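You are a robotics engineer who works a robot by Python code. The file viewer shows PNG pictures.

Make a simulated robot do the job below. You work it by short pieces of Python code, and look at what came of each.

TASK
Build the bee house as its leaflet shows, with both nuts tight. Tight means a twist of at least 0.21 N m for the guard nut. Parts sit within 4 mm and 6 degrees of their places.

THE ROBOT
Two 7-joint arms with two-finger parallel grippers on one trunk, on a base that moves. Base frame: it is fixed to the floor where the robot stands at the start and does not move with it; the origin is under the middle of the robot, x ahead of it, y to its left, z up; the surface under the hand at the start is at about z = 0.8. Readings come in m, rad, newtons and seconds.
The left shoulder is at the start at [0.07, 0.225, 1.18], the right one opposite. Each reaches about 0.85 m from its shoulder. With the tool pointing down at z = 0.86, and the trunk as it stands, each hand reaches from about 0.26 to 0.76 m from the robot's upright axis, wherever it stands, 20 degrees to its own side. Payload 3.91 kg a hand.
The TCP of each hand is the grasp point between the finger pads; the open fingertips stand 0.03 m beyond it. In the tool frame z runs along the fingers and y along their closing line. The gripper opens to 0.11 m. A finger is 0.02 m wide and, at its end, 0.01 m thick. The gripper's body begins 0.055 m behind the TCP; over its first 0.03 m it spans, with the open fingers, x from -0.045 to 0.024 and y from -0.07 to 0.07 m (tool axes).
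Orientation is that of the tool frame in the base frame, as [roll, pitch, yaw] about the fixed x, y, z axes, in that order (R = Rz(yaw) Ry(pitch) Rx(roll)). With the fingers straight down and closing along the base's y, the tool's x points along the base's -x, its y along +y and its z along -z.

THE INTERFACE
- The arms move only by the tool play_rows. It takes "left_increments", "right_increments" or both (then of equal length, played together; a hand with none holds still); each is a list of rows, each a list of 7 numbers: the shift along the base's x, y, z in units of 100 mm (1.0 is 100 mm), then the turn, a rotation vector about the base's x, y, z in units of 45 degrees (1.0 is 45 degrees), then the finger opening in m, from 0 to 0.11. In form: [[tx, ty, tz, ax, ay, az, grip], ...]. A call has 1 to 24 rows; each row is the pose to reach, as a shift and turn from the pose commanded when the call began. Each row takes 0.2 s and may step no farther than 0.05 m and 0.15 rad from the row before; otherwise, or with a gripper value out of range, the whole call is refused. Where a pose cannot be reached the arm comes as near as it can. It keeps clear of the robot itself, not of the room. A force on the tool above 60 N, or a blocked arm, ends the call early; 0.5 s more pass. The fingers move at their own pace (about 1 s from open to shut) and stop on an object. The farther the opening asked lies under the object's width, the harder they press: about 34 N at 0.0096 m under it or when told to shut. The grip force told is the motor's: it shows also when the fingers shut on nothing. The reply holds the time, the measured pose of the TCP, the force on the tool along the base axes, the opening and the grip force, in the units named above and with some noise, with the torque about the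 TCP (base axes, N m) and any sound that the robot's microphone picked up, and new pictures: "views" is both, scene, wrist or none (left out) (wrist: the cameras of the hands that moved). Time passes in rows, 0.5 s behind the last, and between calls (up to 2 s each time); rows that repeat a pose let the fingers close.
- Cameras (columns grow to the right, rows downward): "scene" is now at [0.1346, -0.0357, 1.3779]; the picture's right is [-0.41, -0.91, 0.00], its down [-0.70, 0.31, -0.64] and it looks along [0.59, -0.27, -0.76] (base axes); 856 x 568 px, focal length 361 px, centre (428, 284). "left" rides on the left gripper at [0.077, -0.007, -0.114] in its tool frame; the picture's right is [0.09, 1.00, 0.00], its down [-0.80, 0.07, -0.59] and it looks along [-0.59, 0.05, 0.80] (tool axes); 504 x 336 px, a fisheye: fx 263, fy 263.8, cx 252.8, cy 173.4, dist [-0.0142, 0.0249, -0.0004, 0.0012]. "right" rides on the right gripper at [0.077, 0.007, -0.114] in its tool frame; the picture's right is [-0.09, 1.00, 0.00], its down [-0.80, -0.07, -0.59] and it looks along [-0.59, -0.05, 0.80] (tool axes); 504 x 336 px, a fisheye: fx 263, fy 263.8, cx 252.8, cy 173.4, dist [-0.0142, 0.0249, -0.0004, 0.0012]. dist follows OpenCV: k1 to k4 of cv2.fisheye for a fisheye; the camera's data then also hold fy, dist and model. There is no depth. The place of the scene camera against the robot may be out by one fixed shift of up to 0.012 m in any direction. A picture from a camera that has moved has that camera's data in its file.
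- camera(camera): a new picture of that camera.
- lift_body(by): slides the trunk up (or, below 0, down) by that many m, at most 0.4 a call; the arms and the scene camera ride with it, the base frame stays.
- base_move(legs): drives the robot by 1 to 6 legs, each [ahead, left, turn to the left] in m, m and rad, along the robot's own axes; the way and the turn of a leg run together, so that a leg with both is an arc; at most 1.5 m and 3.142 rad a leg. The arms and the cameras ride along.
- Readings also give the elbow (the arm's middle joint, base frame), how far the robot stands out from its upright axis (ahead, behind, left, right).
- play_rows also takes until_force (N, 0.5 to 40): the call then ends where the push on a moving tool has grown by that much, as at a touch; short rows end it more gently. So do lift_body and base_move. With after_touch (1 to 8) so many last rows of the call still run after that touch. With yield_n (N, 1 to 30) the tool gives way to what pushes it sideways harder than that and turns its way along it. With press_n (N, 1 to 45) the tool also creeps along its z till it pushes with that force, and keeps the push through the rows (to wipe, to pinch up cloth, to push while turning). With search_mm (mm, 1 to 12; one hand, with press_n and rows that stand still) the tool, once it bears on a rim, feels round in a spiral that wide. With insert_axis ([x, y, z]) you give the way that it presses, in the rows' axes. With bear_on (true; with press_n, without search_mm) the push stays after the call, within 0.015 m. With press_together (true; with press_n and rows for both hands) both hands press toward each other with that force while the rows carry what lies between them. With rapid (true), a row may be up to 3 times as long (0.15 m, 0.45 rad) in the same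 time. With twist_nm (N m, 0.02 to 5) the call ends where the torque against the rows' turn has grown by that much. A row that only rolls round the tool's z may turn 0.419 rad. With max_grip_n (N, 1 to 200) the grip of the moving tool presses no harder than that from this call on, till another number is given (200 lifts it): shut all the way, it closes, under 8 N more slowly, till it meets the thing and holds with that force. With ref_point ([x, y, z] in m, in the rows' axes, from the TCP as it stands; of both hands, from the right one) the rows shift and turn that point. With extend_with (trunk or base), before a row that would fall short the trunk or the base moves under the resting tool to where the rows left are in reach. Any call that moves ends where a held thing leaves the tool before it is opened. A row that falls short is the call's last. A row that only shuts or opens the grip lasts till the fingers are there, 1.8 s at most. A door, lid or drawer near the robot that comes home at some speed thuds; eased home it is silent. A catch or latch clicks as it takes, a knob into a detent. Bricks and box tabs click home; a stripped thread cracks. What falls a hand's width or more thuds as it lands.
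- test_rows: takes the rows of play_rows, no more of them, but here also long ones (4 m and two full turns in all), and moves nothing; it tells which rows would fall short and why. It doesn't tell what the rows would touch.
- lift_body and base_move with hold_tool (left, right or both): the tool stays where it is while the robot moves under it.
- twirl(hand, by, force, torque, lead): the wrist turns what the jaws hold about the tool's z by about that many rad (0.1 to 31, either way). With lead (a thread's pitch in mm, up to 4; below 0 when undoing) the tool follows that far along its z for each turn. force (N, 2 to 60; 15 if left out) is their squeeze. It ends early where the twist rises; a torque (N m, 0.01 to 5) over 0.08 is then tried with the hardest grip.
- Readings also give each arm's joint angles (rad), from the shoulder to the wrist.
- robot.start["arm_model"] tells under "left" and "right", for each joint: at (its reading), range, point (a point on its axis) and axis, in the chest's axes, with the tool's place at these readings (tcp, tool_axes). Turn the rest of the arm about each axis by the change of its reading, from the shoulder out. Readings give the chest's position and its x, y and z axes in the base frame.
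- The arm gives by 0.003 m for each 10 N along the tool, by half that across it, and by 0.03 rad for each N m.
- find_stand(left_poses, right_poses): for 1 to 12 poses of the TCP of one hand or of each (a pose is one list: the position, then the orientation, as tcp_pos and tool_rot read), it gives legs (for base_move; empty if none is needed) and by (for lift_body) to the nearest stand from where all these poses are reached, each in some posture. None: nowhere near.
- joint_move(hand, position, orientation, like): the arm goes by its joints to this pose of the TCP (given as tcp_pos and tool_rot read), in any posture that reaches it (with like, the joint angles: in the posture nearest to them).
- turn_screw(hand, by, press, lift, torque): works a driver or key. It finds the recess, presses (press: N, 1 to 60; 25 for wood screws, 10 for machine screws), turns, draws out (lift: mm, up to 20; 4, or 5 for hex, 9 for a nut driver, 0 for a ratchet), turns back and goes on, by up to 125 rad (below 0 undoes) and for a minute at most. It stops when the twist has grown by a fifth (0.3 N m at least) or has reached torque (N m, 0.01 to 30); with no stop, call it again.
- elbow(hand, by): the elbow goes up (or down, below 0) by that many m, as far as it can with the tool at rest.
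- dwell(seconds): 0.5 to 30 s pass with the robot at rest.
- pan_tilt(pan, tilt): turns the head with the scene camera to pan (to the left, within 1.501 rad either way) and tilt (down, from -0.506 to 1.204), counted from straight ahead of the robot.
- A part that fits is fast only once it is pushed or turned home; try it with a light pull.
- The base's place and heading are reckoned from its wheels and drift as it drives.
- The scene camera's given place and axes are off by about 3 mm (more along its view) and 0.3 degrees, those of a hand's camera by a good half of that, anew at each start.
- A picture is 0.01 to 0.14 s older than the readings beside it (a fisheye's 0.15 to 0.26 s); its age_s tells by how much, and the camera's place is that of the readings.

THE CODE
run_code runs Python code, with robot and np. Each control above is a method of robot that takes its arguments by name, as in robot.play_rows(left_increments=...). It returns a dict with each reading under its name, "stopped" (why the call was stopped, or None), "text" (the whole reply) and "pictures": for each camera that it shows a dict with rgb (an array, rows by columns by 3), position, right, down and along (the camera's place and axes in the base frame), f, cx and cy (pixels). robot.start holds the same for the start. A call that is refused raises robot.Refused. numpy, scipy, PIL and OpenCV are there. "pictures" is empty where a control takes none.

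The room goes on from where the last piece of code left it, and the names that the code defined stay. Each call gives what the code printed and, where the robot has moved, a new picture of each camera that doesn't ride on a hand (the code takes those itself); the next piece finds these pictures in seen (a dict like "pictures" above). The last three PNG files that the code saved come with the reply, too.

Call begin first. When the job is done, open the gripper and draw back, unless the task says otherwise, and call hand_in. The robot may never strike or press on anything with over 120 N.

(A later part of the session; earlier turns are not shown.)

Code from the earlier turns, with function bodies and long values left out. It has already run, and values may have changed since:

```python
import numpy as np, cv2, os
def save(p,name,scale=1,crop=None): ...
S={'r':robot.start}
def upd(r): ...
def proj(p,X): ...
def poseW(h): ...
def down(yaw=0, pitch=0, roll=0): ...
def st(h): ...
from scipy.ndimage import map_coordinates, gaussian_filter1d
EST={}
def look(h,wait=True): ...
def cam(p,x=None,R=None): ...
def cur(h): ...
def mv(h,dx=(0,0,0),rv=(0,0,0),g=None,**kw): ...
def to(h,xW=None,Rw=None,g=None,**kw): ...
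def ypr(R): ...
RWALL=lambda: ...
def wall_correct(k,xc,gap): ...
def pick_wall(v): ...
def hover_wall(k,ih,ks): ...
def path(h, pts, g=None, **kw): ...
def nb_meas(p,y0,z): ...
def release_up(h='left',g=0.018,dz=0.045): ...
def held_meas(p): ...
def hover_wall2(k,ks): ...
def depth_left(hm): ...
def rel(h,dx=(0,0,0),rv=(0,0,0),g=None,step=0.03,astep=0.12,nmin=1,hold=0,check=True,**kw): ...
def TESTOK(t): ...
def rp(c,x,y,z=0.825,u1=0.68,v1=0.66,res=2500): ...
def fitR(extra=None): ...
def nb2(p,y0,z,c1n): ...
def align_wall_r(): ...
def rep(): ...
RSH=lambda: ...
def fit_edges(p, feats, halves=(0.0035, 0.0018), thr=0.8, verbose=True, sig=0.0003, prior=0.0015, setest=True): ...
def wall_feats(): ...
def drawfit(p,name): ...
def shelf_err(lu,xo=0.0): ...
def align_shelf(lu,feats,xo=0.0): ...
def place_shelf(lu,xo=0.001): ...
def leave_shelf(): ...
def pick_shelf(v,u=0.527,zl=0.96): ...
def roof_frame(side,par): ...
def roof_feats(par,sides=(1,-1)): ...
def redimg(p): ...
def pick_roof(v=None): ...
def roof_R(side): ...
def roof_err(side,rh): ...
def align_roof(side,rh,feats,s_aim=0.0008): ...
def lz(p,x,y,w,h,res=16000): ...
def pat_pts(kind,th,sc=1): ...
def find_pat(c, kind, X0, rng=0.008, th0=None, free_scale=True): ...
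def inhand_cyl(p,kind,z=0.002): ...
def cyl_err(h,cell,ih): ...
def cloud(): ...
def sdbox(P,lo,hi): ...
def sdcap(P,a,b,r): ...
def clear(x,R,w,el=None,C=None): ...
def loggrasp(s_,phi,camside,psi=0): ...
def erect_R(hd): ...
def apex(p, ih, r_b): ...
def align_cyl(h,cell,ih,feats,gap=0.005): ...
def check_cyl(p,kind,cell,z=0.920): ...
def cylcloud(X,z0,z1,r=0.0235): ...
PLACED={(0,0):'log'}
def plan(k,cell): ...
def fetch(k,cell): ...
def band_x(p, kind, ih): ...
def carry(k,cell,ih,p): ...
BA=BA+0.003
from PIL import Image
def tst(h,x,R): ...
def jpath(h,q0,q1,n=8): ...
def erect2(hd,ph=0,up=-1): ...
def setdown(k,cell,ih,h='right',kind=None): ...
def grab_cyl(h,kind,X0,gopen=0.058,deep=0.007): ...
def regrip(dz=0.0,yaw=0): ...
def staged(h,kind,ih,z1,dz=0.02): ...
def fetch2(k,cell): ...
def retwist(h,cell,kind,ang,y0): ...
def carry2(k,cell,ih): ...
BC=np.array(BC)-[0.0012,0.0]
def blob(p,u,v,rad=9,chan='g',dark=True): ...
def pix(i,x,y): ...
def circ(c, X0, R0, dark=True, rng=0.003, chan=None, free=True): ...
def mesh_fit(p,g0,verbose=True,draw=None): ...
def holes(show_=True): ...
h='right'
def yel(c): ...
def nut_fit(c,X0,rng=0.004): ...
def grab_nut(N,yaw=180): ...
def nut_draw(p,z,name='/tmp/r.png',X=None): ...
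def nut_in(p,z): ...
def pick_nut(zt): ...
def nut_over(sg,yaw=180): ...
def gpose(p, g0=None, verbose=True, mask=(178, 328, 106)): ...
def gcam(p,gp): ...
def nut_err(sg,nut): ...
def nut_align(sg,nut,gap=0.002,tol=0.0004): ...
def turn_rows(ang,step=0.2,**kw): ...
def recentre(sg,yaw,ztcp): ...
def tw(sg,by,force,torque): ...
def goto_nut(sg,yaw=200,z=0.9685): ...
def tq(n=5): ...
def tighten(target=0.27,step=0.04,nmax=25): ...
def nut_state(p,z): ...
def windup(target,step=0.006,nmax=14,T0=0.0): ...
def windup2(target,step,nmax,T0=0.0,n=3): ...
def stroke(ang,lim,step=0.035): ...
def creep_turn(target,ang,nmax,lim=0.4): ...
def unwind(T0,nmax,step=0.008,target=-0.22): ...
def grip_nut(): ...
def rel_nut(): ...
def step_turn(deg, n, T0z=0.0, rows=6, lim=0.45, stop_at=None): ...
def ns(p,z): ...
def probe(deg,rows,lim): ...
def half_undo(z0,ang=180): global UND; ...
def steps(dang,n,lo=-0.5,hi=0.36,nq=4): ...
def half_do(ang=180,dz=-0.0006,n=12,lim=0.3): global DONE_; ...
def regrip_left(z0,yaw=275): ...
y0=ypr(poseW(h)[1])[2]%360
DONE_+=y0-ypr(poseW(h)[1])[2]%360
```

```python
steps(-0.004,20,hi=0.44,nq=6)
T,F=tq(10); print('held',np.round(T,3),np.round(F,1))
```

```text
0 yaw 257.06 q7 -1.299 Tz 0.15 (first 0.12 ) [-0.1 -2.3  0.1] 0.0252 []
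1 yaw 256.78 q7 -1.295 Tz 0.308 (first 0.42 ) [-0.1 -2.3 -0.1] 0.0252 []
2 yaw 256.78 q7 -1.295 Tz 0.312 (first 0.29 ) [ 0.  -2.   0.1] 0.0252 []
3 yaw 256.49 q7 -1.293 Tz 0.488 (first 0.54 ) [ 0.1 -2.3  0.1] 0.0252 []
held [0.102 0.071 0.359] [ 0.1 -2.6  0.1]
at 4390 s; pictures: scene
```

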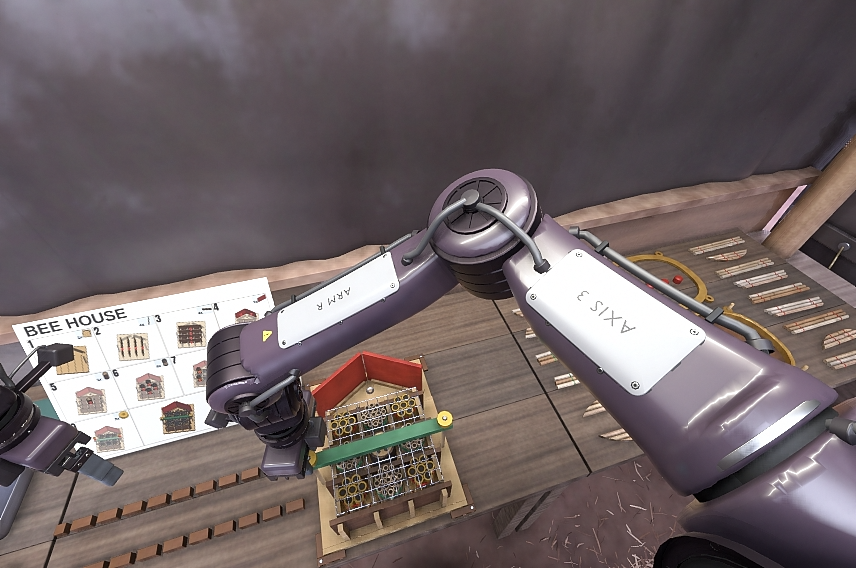

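```python
r=rel_nut(); print([l for l in r['text'].split('\n') if 'sound' in l or 'crack' in l])
p=look(h); nut_state(p,p['xe'][2]-0.9505); save(p,'r1.png',6,crop=(180,70,330,190))
x=cur(h)[0]; r=mv(h,[0,0,1.005-x[2]],step=0.006,until_force=3); print(r['stopped'])
r=to(h,None,down(200),astep=0.14)
p,P=goto_nut(-1,184,0.9670); nut_state(p,P[2]); save(p,'r2.png',6,crop=(180,70,330,190))
T0=grip_nut()
steps(-0.004,20,hi=0.44,nq=6)
T,F=tq(10); print('held',np.round(T,3),np.round(F,1))
```

```text
[]
post [ 0.01 -0.17] nut [ 1.22 -0.14] protrusion 2.05 corner angle W 12.0 amp 0.11
None
post in tool [-0.55  0.28 40.27] z 0.9898
post in tool [-0.74  0.39 40.45] z 0.9898
post in tool [ 0.23 -0.88 40.23] z 0.9894
post in tool [-0.22 -0.68 18.15] z 0.9669
post [-0.98 -2.18] nut [ 0.72 -2.08] protrusion 2.93 corner angle W 9.4 amp 0.12
grip 0.0253 34.2
T0 [-0.143  0.068  0.122] [ 1.1  3.9 -0.1]
0 yaw 184.18 q7 -0.421 Tz 0.01 (first 0.02 ) [1.4 3.8 0.1] 0.0253 []
1 yaw 184.18 q7 -0.421 Tz 0.115 (first 0.05 ) [ 1.3  3.8 -0. ] 0.0253 []
2 yaw 183.84 q7 -0.415 Tz 0.332 (first 0.37 ) [-0.1  3.1 -0.1] 0.0253 []
3 yaw 183.84 q7 -0.415 Tz 0.25 (first 0.31 ) [-0.6  3.   1. ] 0.0253 []
4 yaw 183.72 q7 -0.415 Tz 0.245 (first 0.17 ) [-0.7  3.   0.8] 0.0253 []
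5 yaw 183.27 q7 -0.401 Tz 0.287 (first 0.4 ) [0.7 2.  1.1] 0.0254 []
6 yaw 183.27 q7 -0.4 Tz 0.25 (first 0.16 ) [ 2.1  1.8 -0.1] 0.0254 []
7 yaw 182.75 q7 -0.393 Tz 0.412 (first 0.48 ) [ 2.1  1.6 -0.1] 0.0254 []
8 yaw 182.81 q7 -0.391 Tz 0.307 (first 0.31 ) [ 1.8  1.5 -0. ] 0.0254 []
9 yaw 182.41 q7 -0.384 Tz 0.427 (first 0.5 ) [1.8 0.8 0. ] 0.0254 []
10 yaw 182.18 q7 -0.38 Tz 0.337 (first 0.41 ) [ 1.7  1.1 -0.1] 0.0254 []
11 yaw 181.95 q7 -0.379 Tz 0.365 (first 0.51 ) [0.2 2.9 0. ] 0.0255 []
12 yaw 181.78 q7 -0.375 Tz 0.413 (first 0.42 ) [1.6 1.6 1.2] 0.0255 []
13 yaw 181.43 q7 -0.368 Tz 0.312 (first 0.54 ) [2.2 1.4 1.2] 0.0255 []
14 yaw 181.43 q7 -0.368 Tz 0.297 (first 0.29 ) [2.  1.6 1. ] 0.0256 []
15 yaw 180.97 q7 -0.363 Tz 0.452 (first 0.56 ) [2.4 1.7 0.1] 0.0256 []
held [ 0.045 -0.06   0.348] [2.1 1.5 0. ]
at 4468 s; pictures: scene, r1.png, r2.png
```

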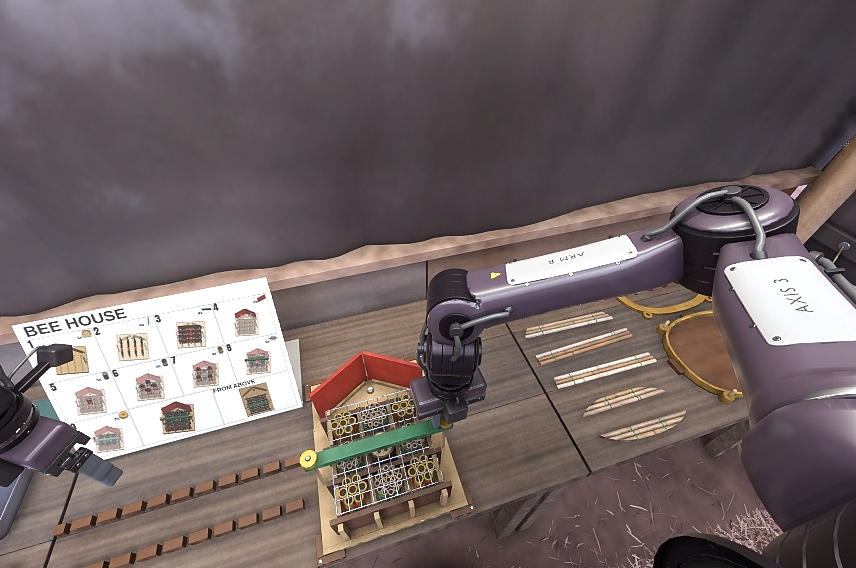

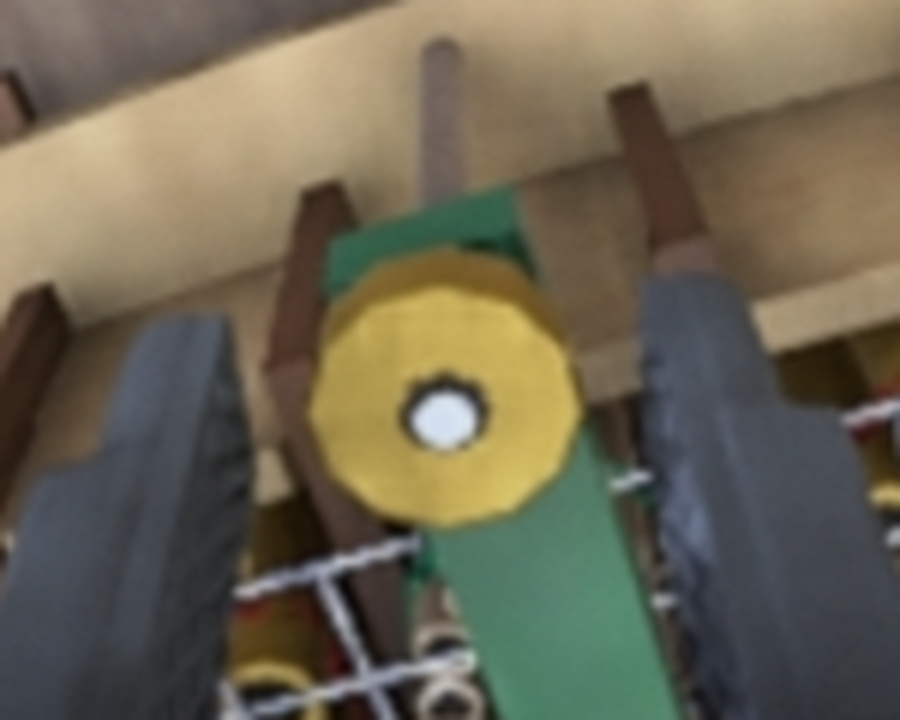

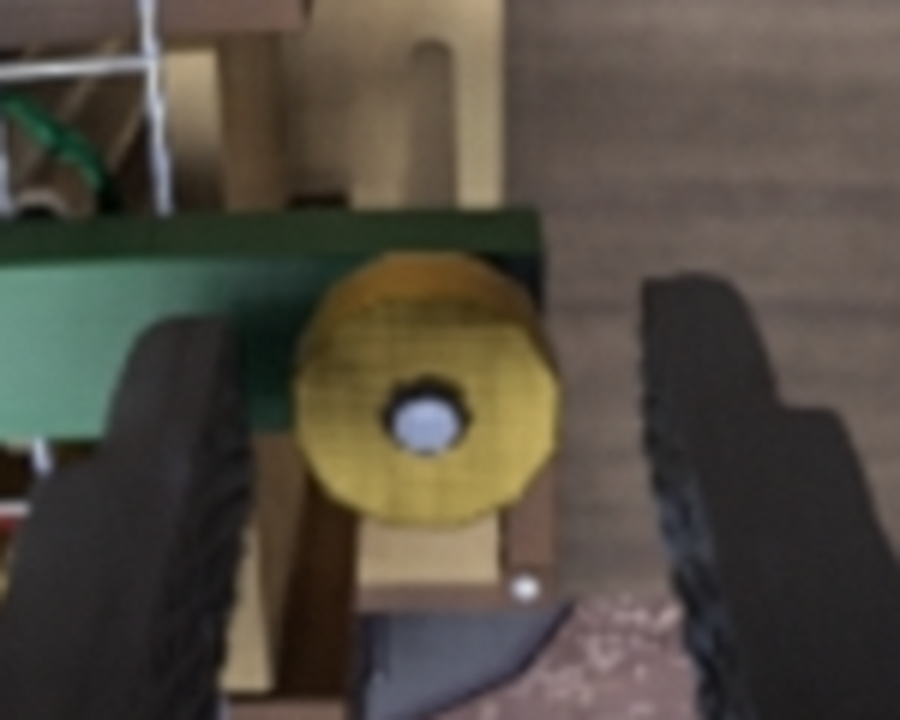

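```python
r=rel_nut(); print([l for l in r['text'].split('\n') if 'sound' in l or 'crack' in l])
p=look(h); nut_state(p,p['xe'][2]-0.9505)
x=cur(h)[0]; r=mv(h,[0,0,1.03-x[2]],step=0.006,until_force=3); print(r['stopped'])
r=mv(h,g=0.09,hold=4)
print(tst(h,[0.53,-0.036,1.07],down(180)))
r=to(h,[0.53,-0.036,1.07],down(180),step=0.02); st(h)
p=look(h); save(p,'top.png',2); PTOP=p
```

```text
[]
post [-0.02 -1.24] nut [ 1.88 -1.19] protrusion 3.22 corner angle W 11.5 amp 0.14
None
every row is in reach
right W [ 0.5304 -0.0353  1.0713] rpy [ 1.5e-01  6.0e-02 -1.8e+02] F [1.1 0.5 0.2] T [0.02 0.02 0.  ] w 0.0899 gf 0.1 q [ 1.8   0.24 -1.95  1.68 -1.22  0.18 -0.13]
at 4477 s; pictures: scene, top.png
```

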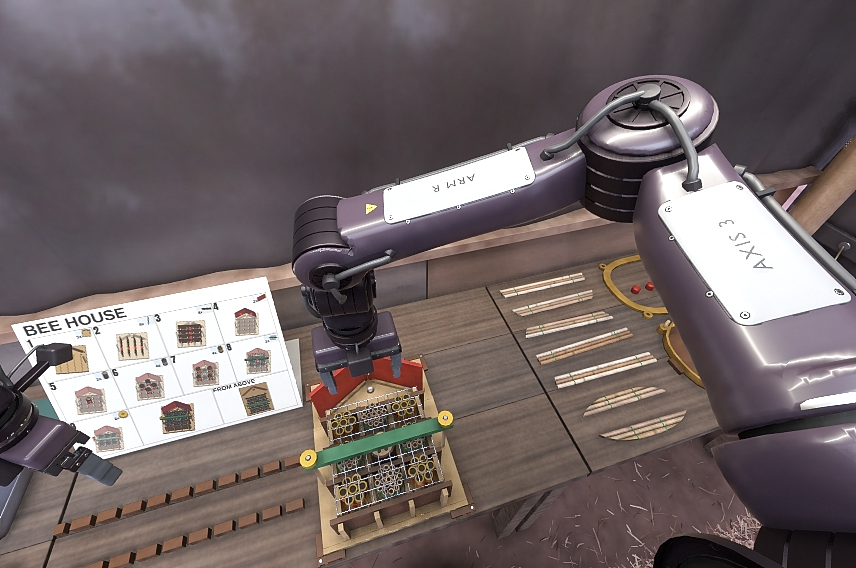

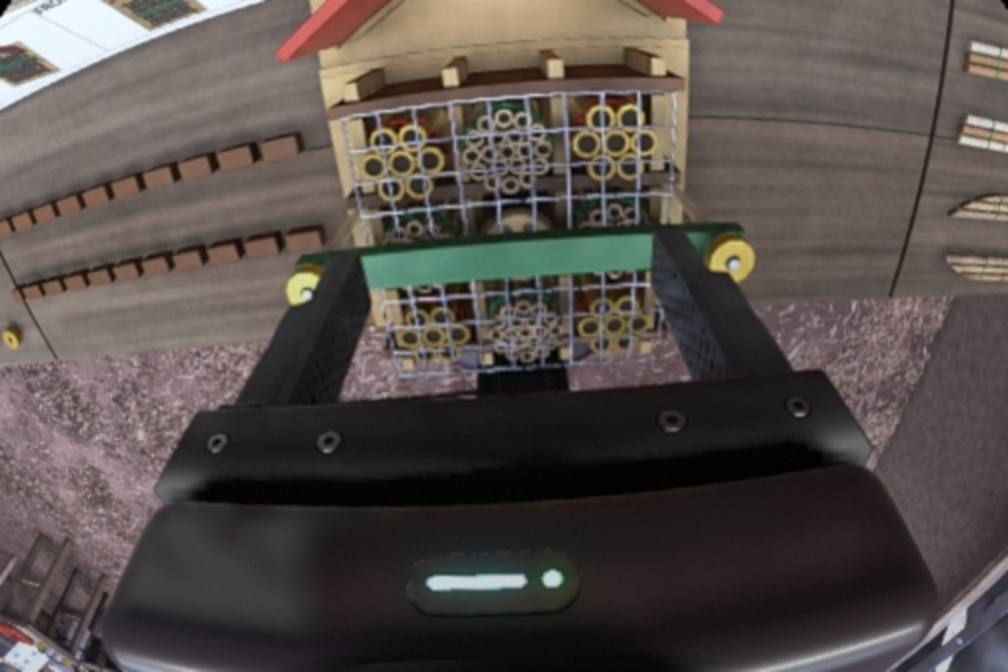

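```python
def flat(p,z,name,half=0.15,res=0.0003):
    c=cam(p); n=int(2*half/res); g=(np.arange(n)+0.5)*res-half
    LU,LV=np.meshgrid(-g,-g,indexing='ij')
    X=np.stack([BC[0]+LU*np.cos(BA)-LV*np.sin(BA),BC[1]+LU*np.sin(BA)+LV*np.cos(BA),np.full_like(LU,z)],-1).reshape(-1,3)
    uv=proj(c,X); a=np.asarray(p['rgb']).astype(float)
    im=np.stack([map_coordinates(a[...,k],[uv[:,1],uv[:,0]],order=1).reshape(n,n) for k in range(3)],-1).astype(np.uint8)
    im=Image.fromarray(im); from PIL import ImageDraw; d=ImageDraw.Draw(im)
    for (i,j) in PLACED:
        y=(half-i*0.058)/res; x=(half-j*0.058)/res; r=0.004/res; d.ellipse([x-r,y-r,x+r,y+r],outline=(255,0,255),width=2)
    im.save(name)
r=to(h,[0.485,-0.036,1.02],down(180),step=0.015,until_force=4); print(r['stopped']); p=look(h); save(p,'a.png',2); flat(p,0.920,'fa.png')
for cell in [(1,1),(1,0),(1,-1)]:
    try: check_cyl(p,PLACED[cell],cell)
    except Exception as e: print(cell,e)
gp=gpose(p)
r=to(h,[0.37,-0.036,1.02],down(180),step=0.015,until_force=4); print(r['stopped']); st(h); p=look(h); flat(p,0.920,'fb.png')
for cell in [(-1,1),(-1,0),(-1,-1)]:
    try: check_cyl(p,PLACED[cell],cell)
    except Exception as e: print(cell,e)
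```

```text
None
bamboo (1, 1) offset mm [-1.3  0.3] top z 0.9189 angle -1.2 score 92
reed (1, 0) offset mm [-0.9  1.4] top z 0.9212 angle 0.7 score 82
bamboo (1, -1) offset mm [0.9 2.2] top z 0.9207 angle -0.2 score 92
mesh n 198 of 243 dpos [-0.05  0.85  2.64] rot mrad [2.7 2.  1.7] rms 0.14
None
right W [ 0.3696 -0.0356  1.02  ] rpy [ 1.5e-01  6.0e-02 -1.8e+02] F [ 0.9 -0.3  0.1] T [-0.01 -0.    0.03] w 0.0899 gf 0.1 q [ 1.65  0.22 -1.96  2.13 -1.21 -0.13  0.3 ] 
bamboo (-1, 1) offset mm [ 0.8 -0.4] top z 0.9184 angle 0.3 score 107
reed (-1, 0) offset mm [-1.5 -0.7] top z 0.9199 angle 0.4 score 78
bamboo (-1, -1) offset mm [-1.2  0.6] top z 0.9174 angle 0.6 score 88
at 4487 s; pictures: scene, a.png, fa.png, fb.png
```

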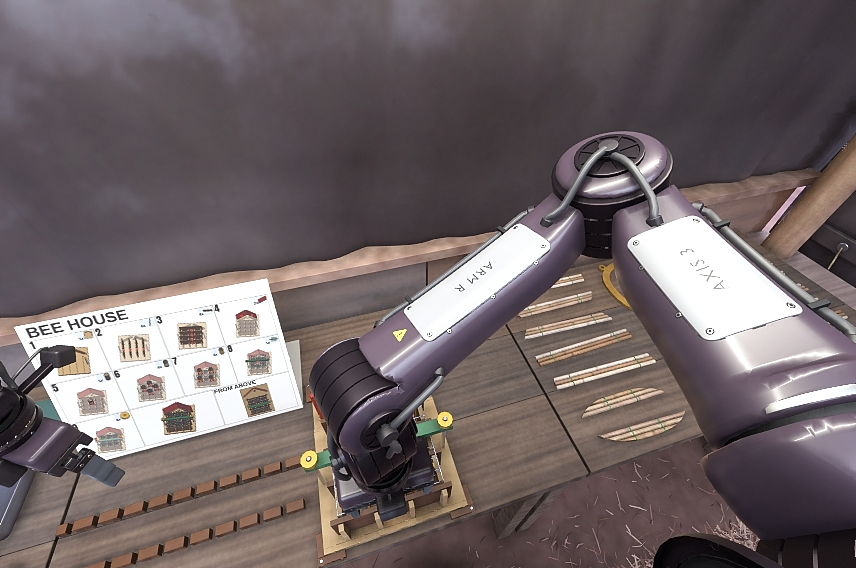

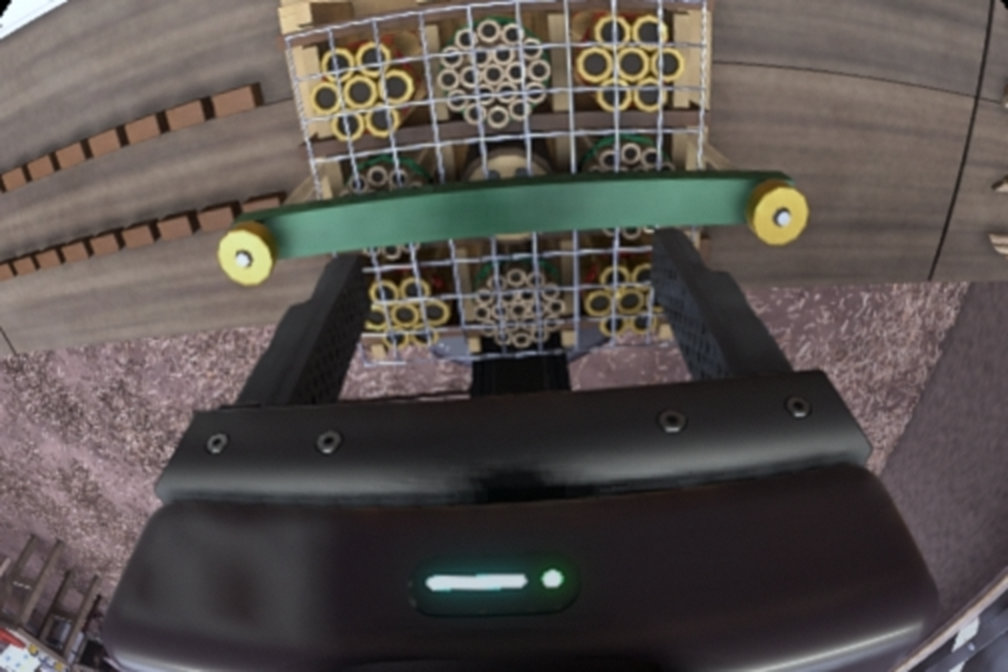

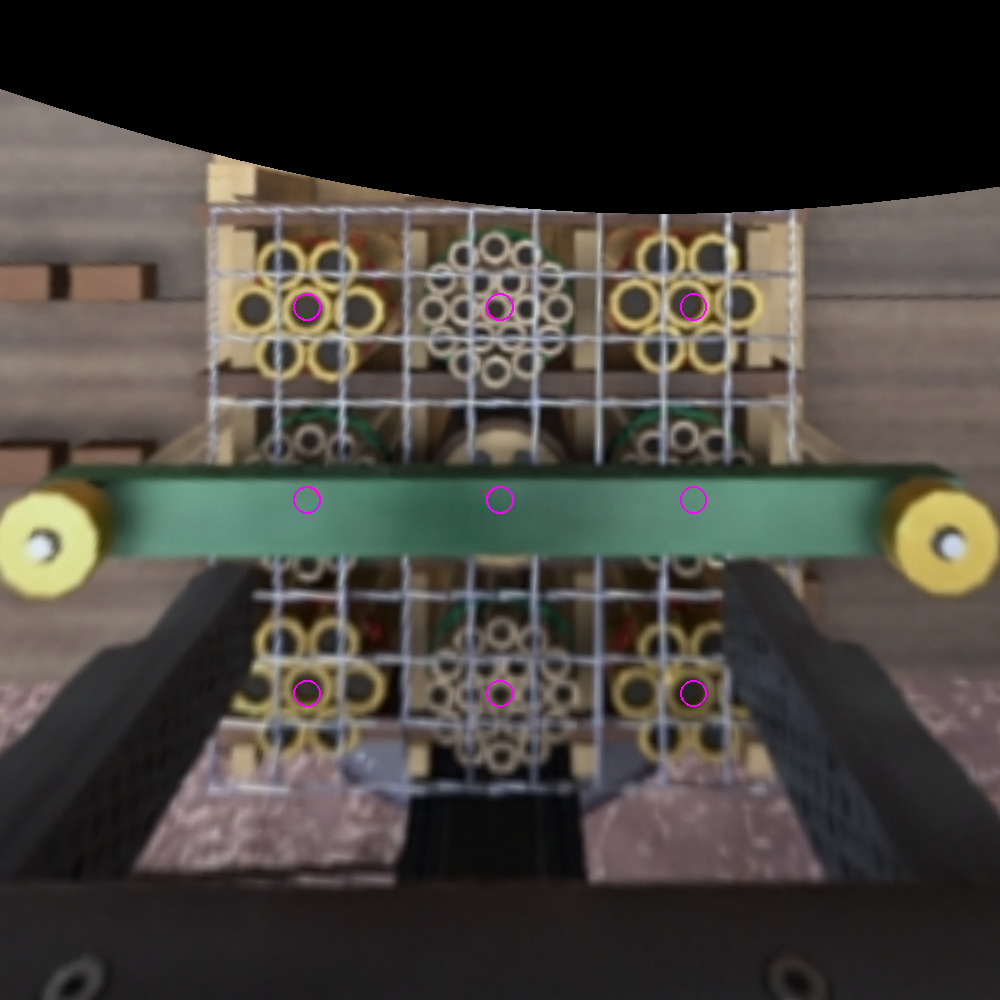

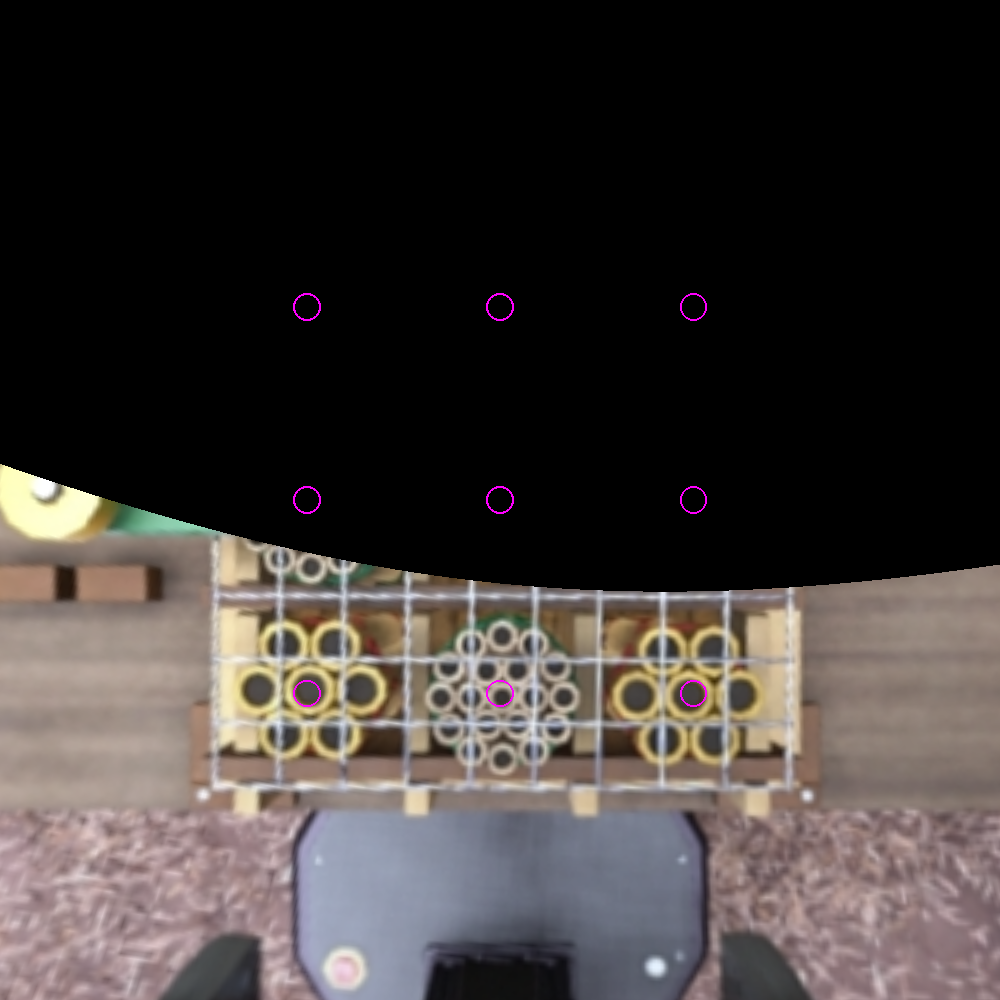

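```python
print(tst('right',[0.40,-0.036,1.08],down(180)), tst('right',[0.42,-0.33,1.08],down(180)))
r=to('right',[0.40,-0.036,1.08],down(180),step=0.015,until_force=4); print(r['stopped'])
r=to('right',[0.42,-0.33,1.08],down(180),step=0.02,until_force=4); print(r['stopped']); st('right')
EST['left']=None; st('left'); x,R=cur('left')
print(tst('left',[0.45,0.36,1.09],R))
```

```text
every row is in reach every row is in reach
None
None
right W [ 0.419  -0.3323  1.0787] rpy [ 1.5000e-01  3.4000e-01 -1.7954e+02] F [ 0.8 -0.4 -0.5] T [0.   0.   0.01] w 0.0899 gf 0.1 q [ 2.14  1.37 -2.27  2.28 -1.39 -0.02 -0.7 ] 
left W [0.5195 0.3606 1.0569] rpy [ -0.21  -0.17 150.09] F [-0.2  0.7 -0.9] T [-0.02  0.04  0.02] w 0.0901 gf 0.2 q [ 1.69  1.24 -1.86  1.78 -1.39 -0.   -1.56] 
every row is in reach
at 4502 s; pictures: scene
```

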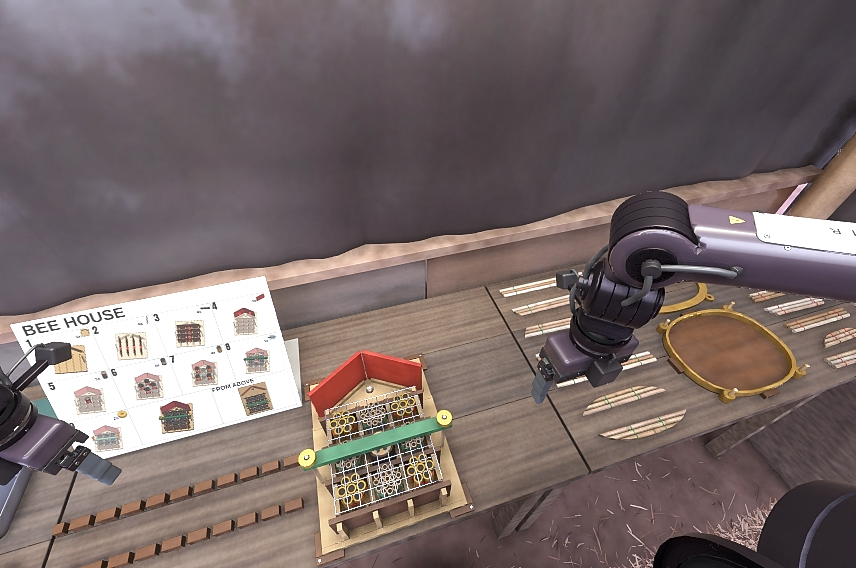

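```python
x,R=cur('left'); r=to('left',[0.45,0.36,1.09],R,step=0.015,until_force=4); print(r['stopped']); st('left')
r=upd(robot.dwell(seconds=3)); print([l for l in r['text'].split('\n') if 'sound' in l or 'crack' in l or 'thud' in l])
p=robot.camera(camera='scene')['pictures']['scene']
save(p,'house.png',4,crop=(280,330,500,568)); save(p,'leaf.png',4,crop=(0,265,320,470))
r=upd(robot.pan_tilt(pan=0.35,tilt=0.8)); save(r['pictures']['scene'],'leftview.png',1)
r=upd(robot.pan_tilt(pan=-0.1,tilt=0.8))
```

```text
None
left W [0.4495 0.36   1.0898] rpy [-2.1000e-01 -1.1000e-01  1.5009e+02] F [0.5 0.4 0.5] T [ 0.02 -0.03  0.02] w 0.0901 gf 0.0 q [ 2.05  1.46 -2.12  2.07 -1.48  0.01 -1.49] 
[]
at 4511 s; pictures: scene, house.png, leaf.png, leftview.png
```

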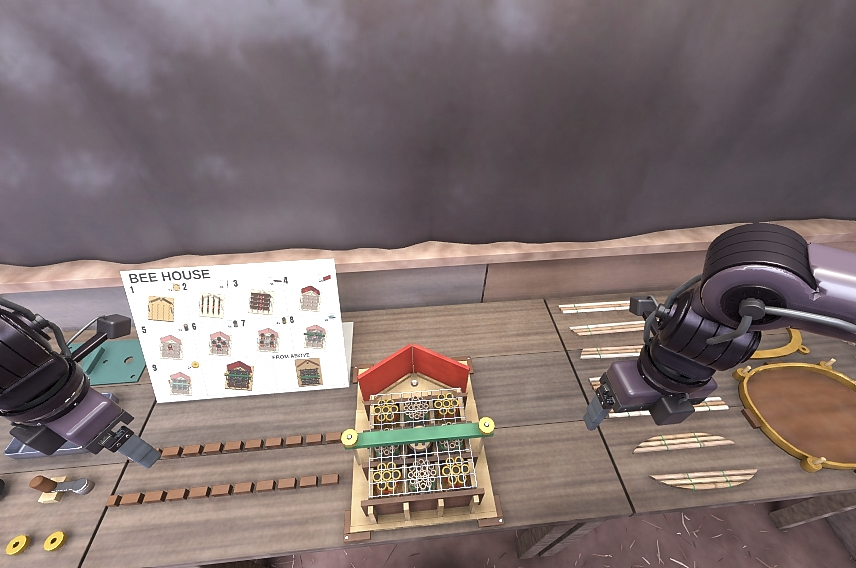

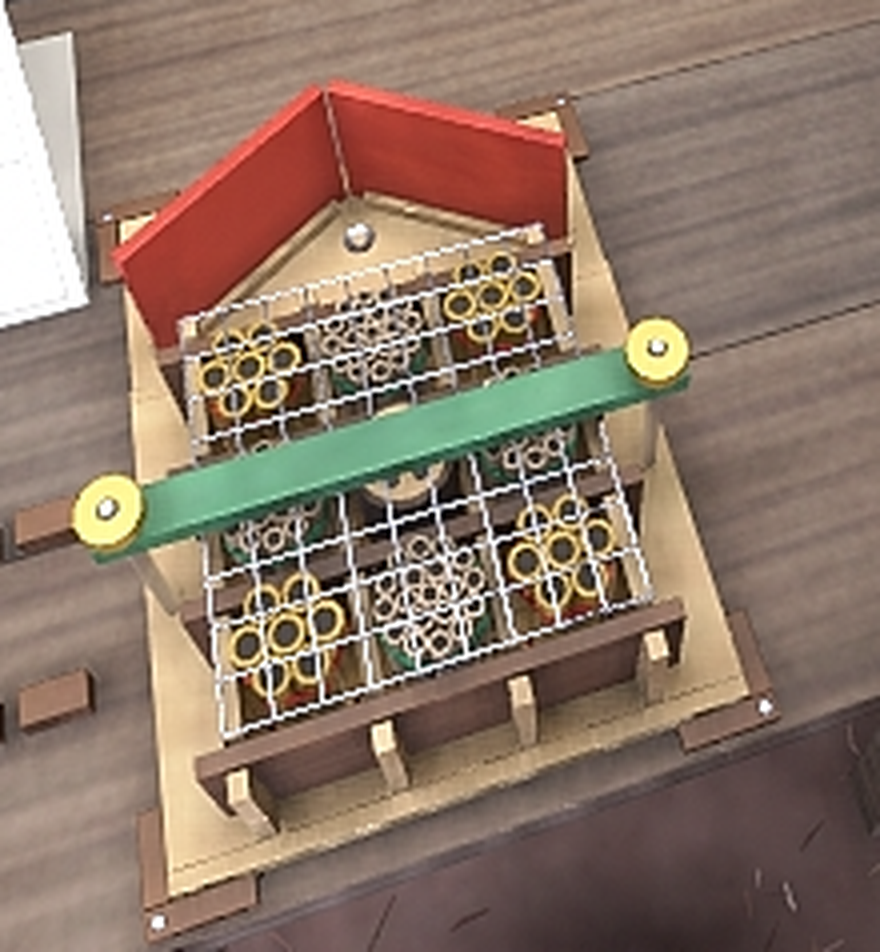

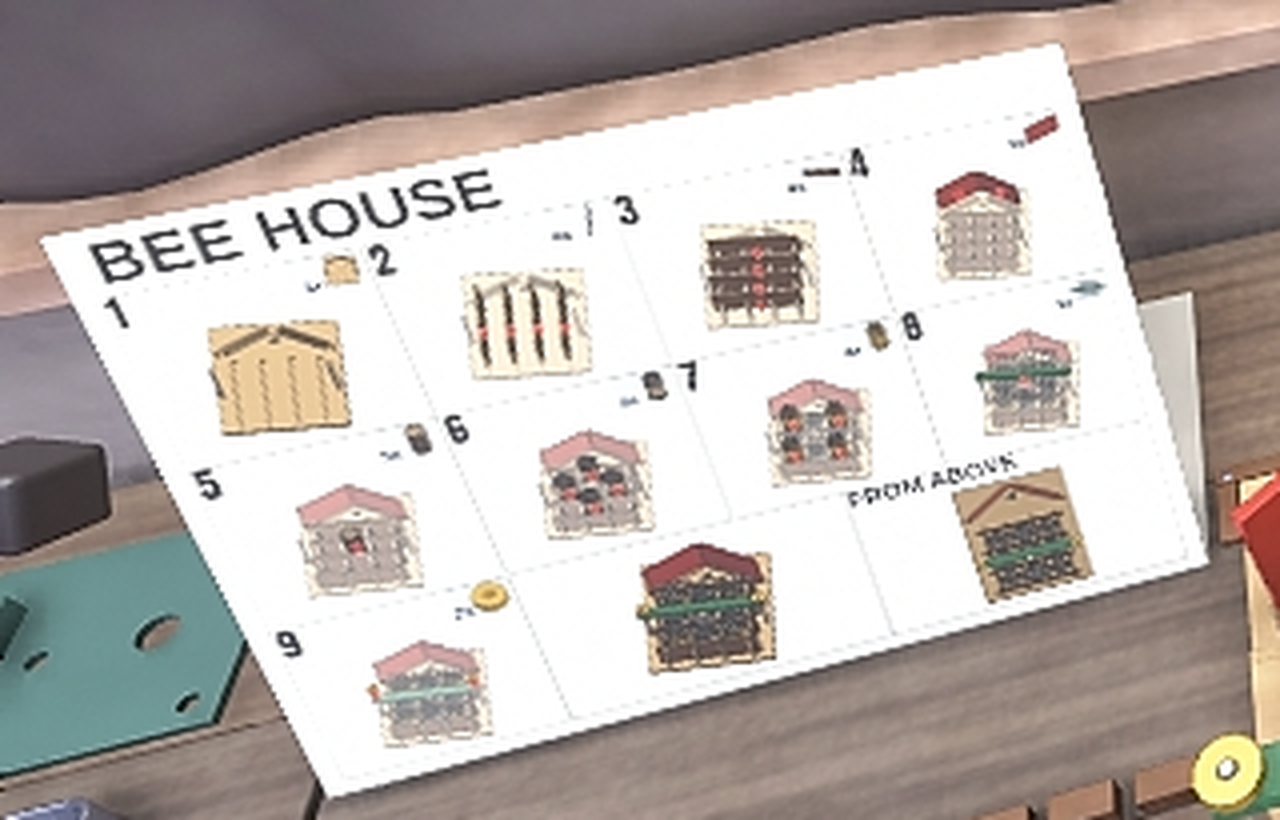

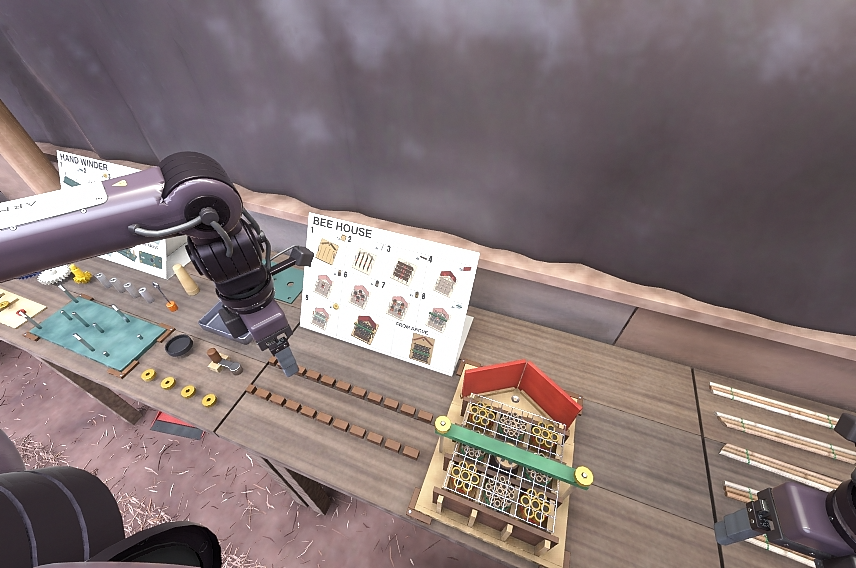

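Request:
hand_in()

```text
Handed in.
```

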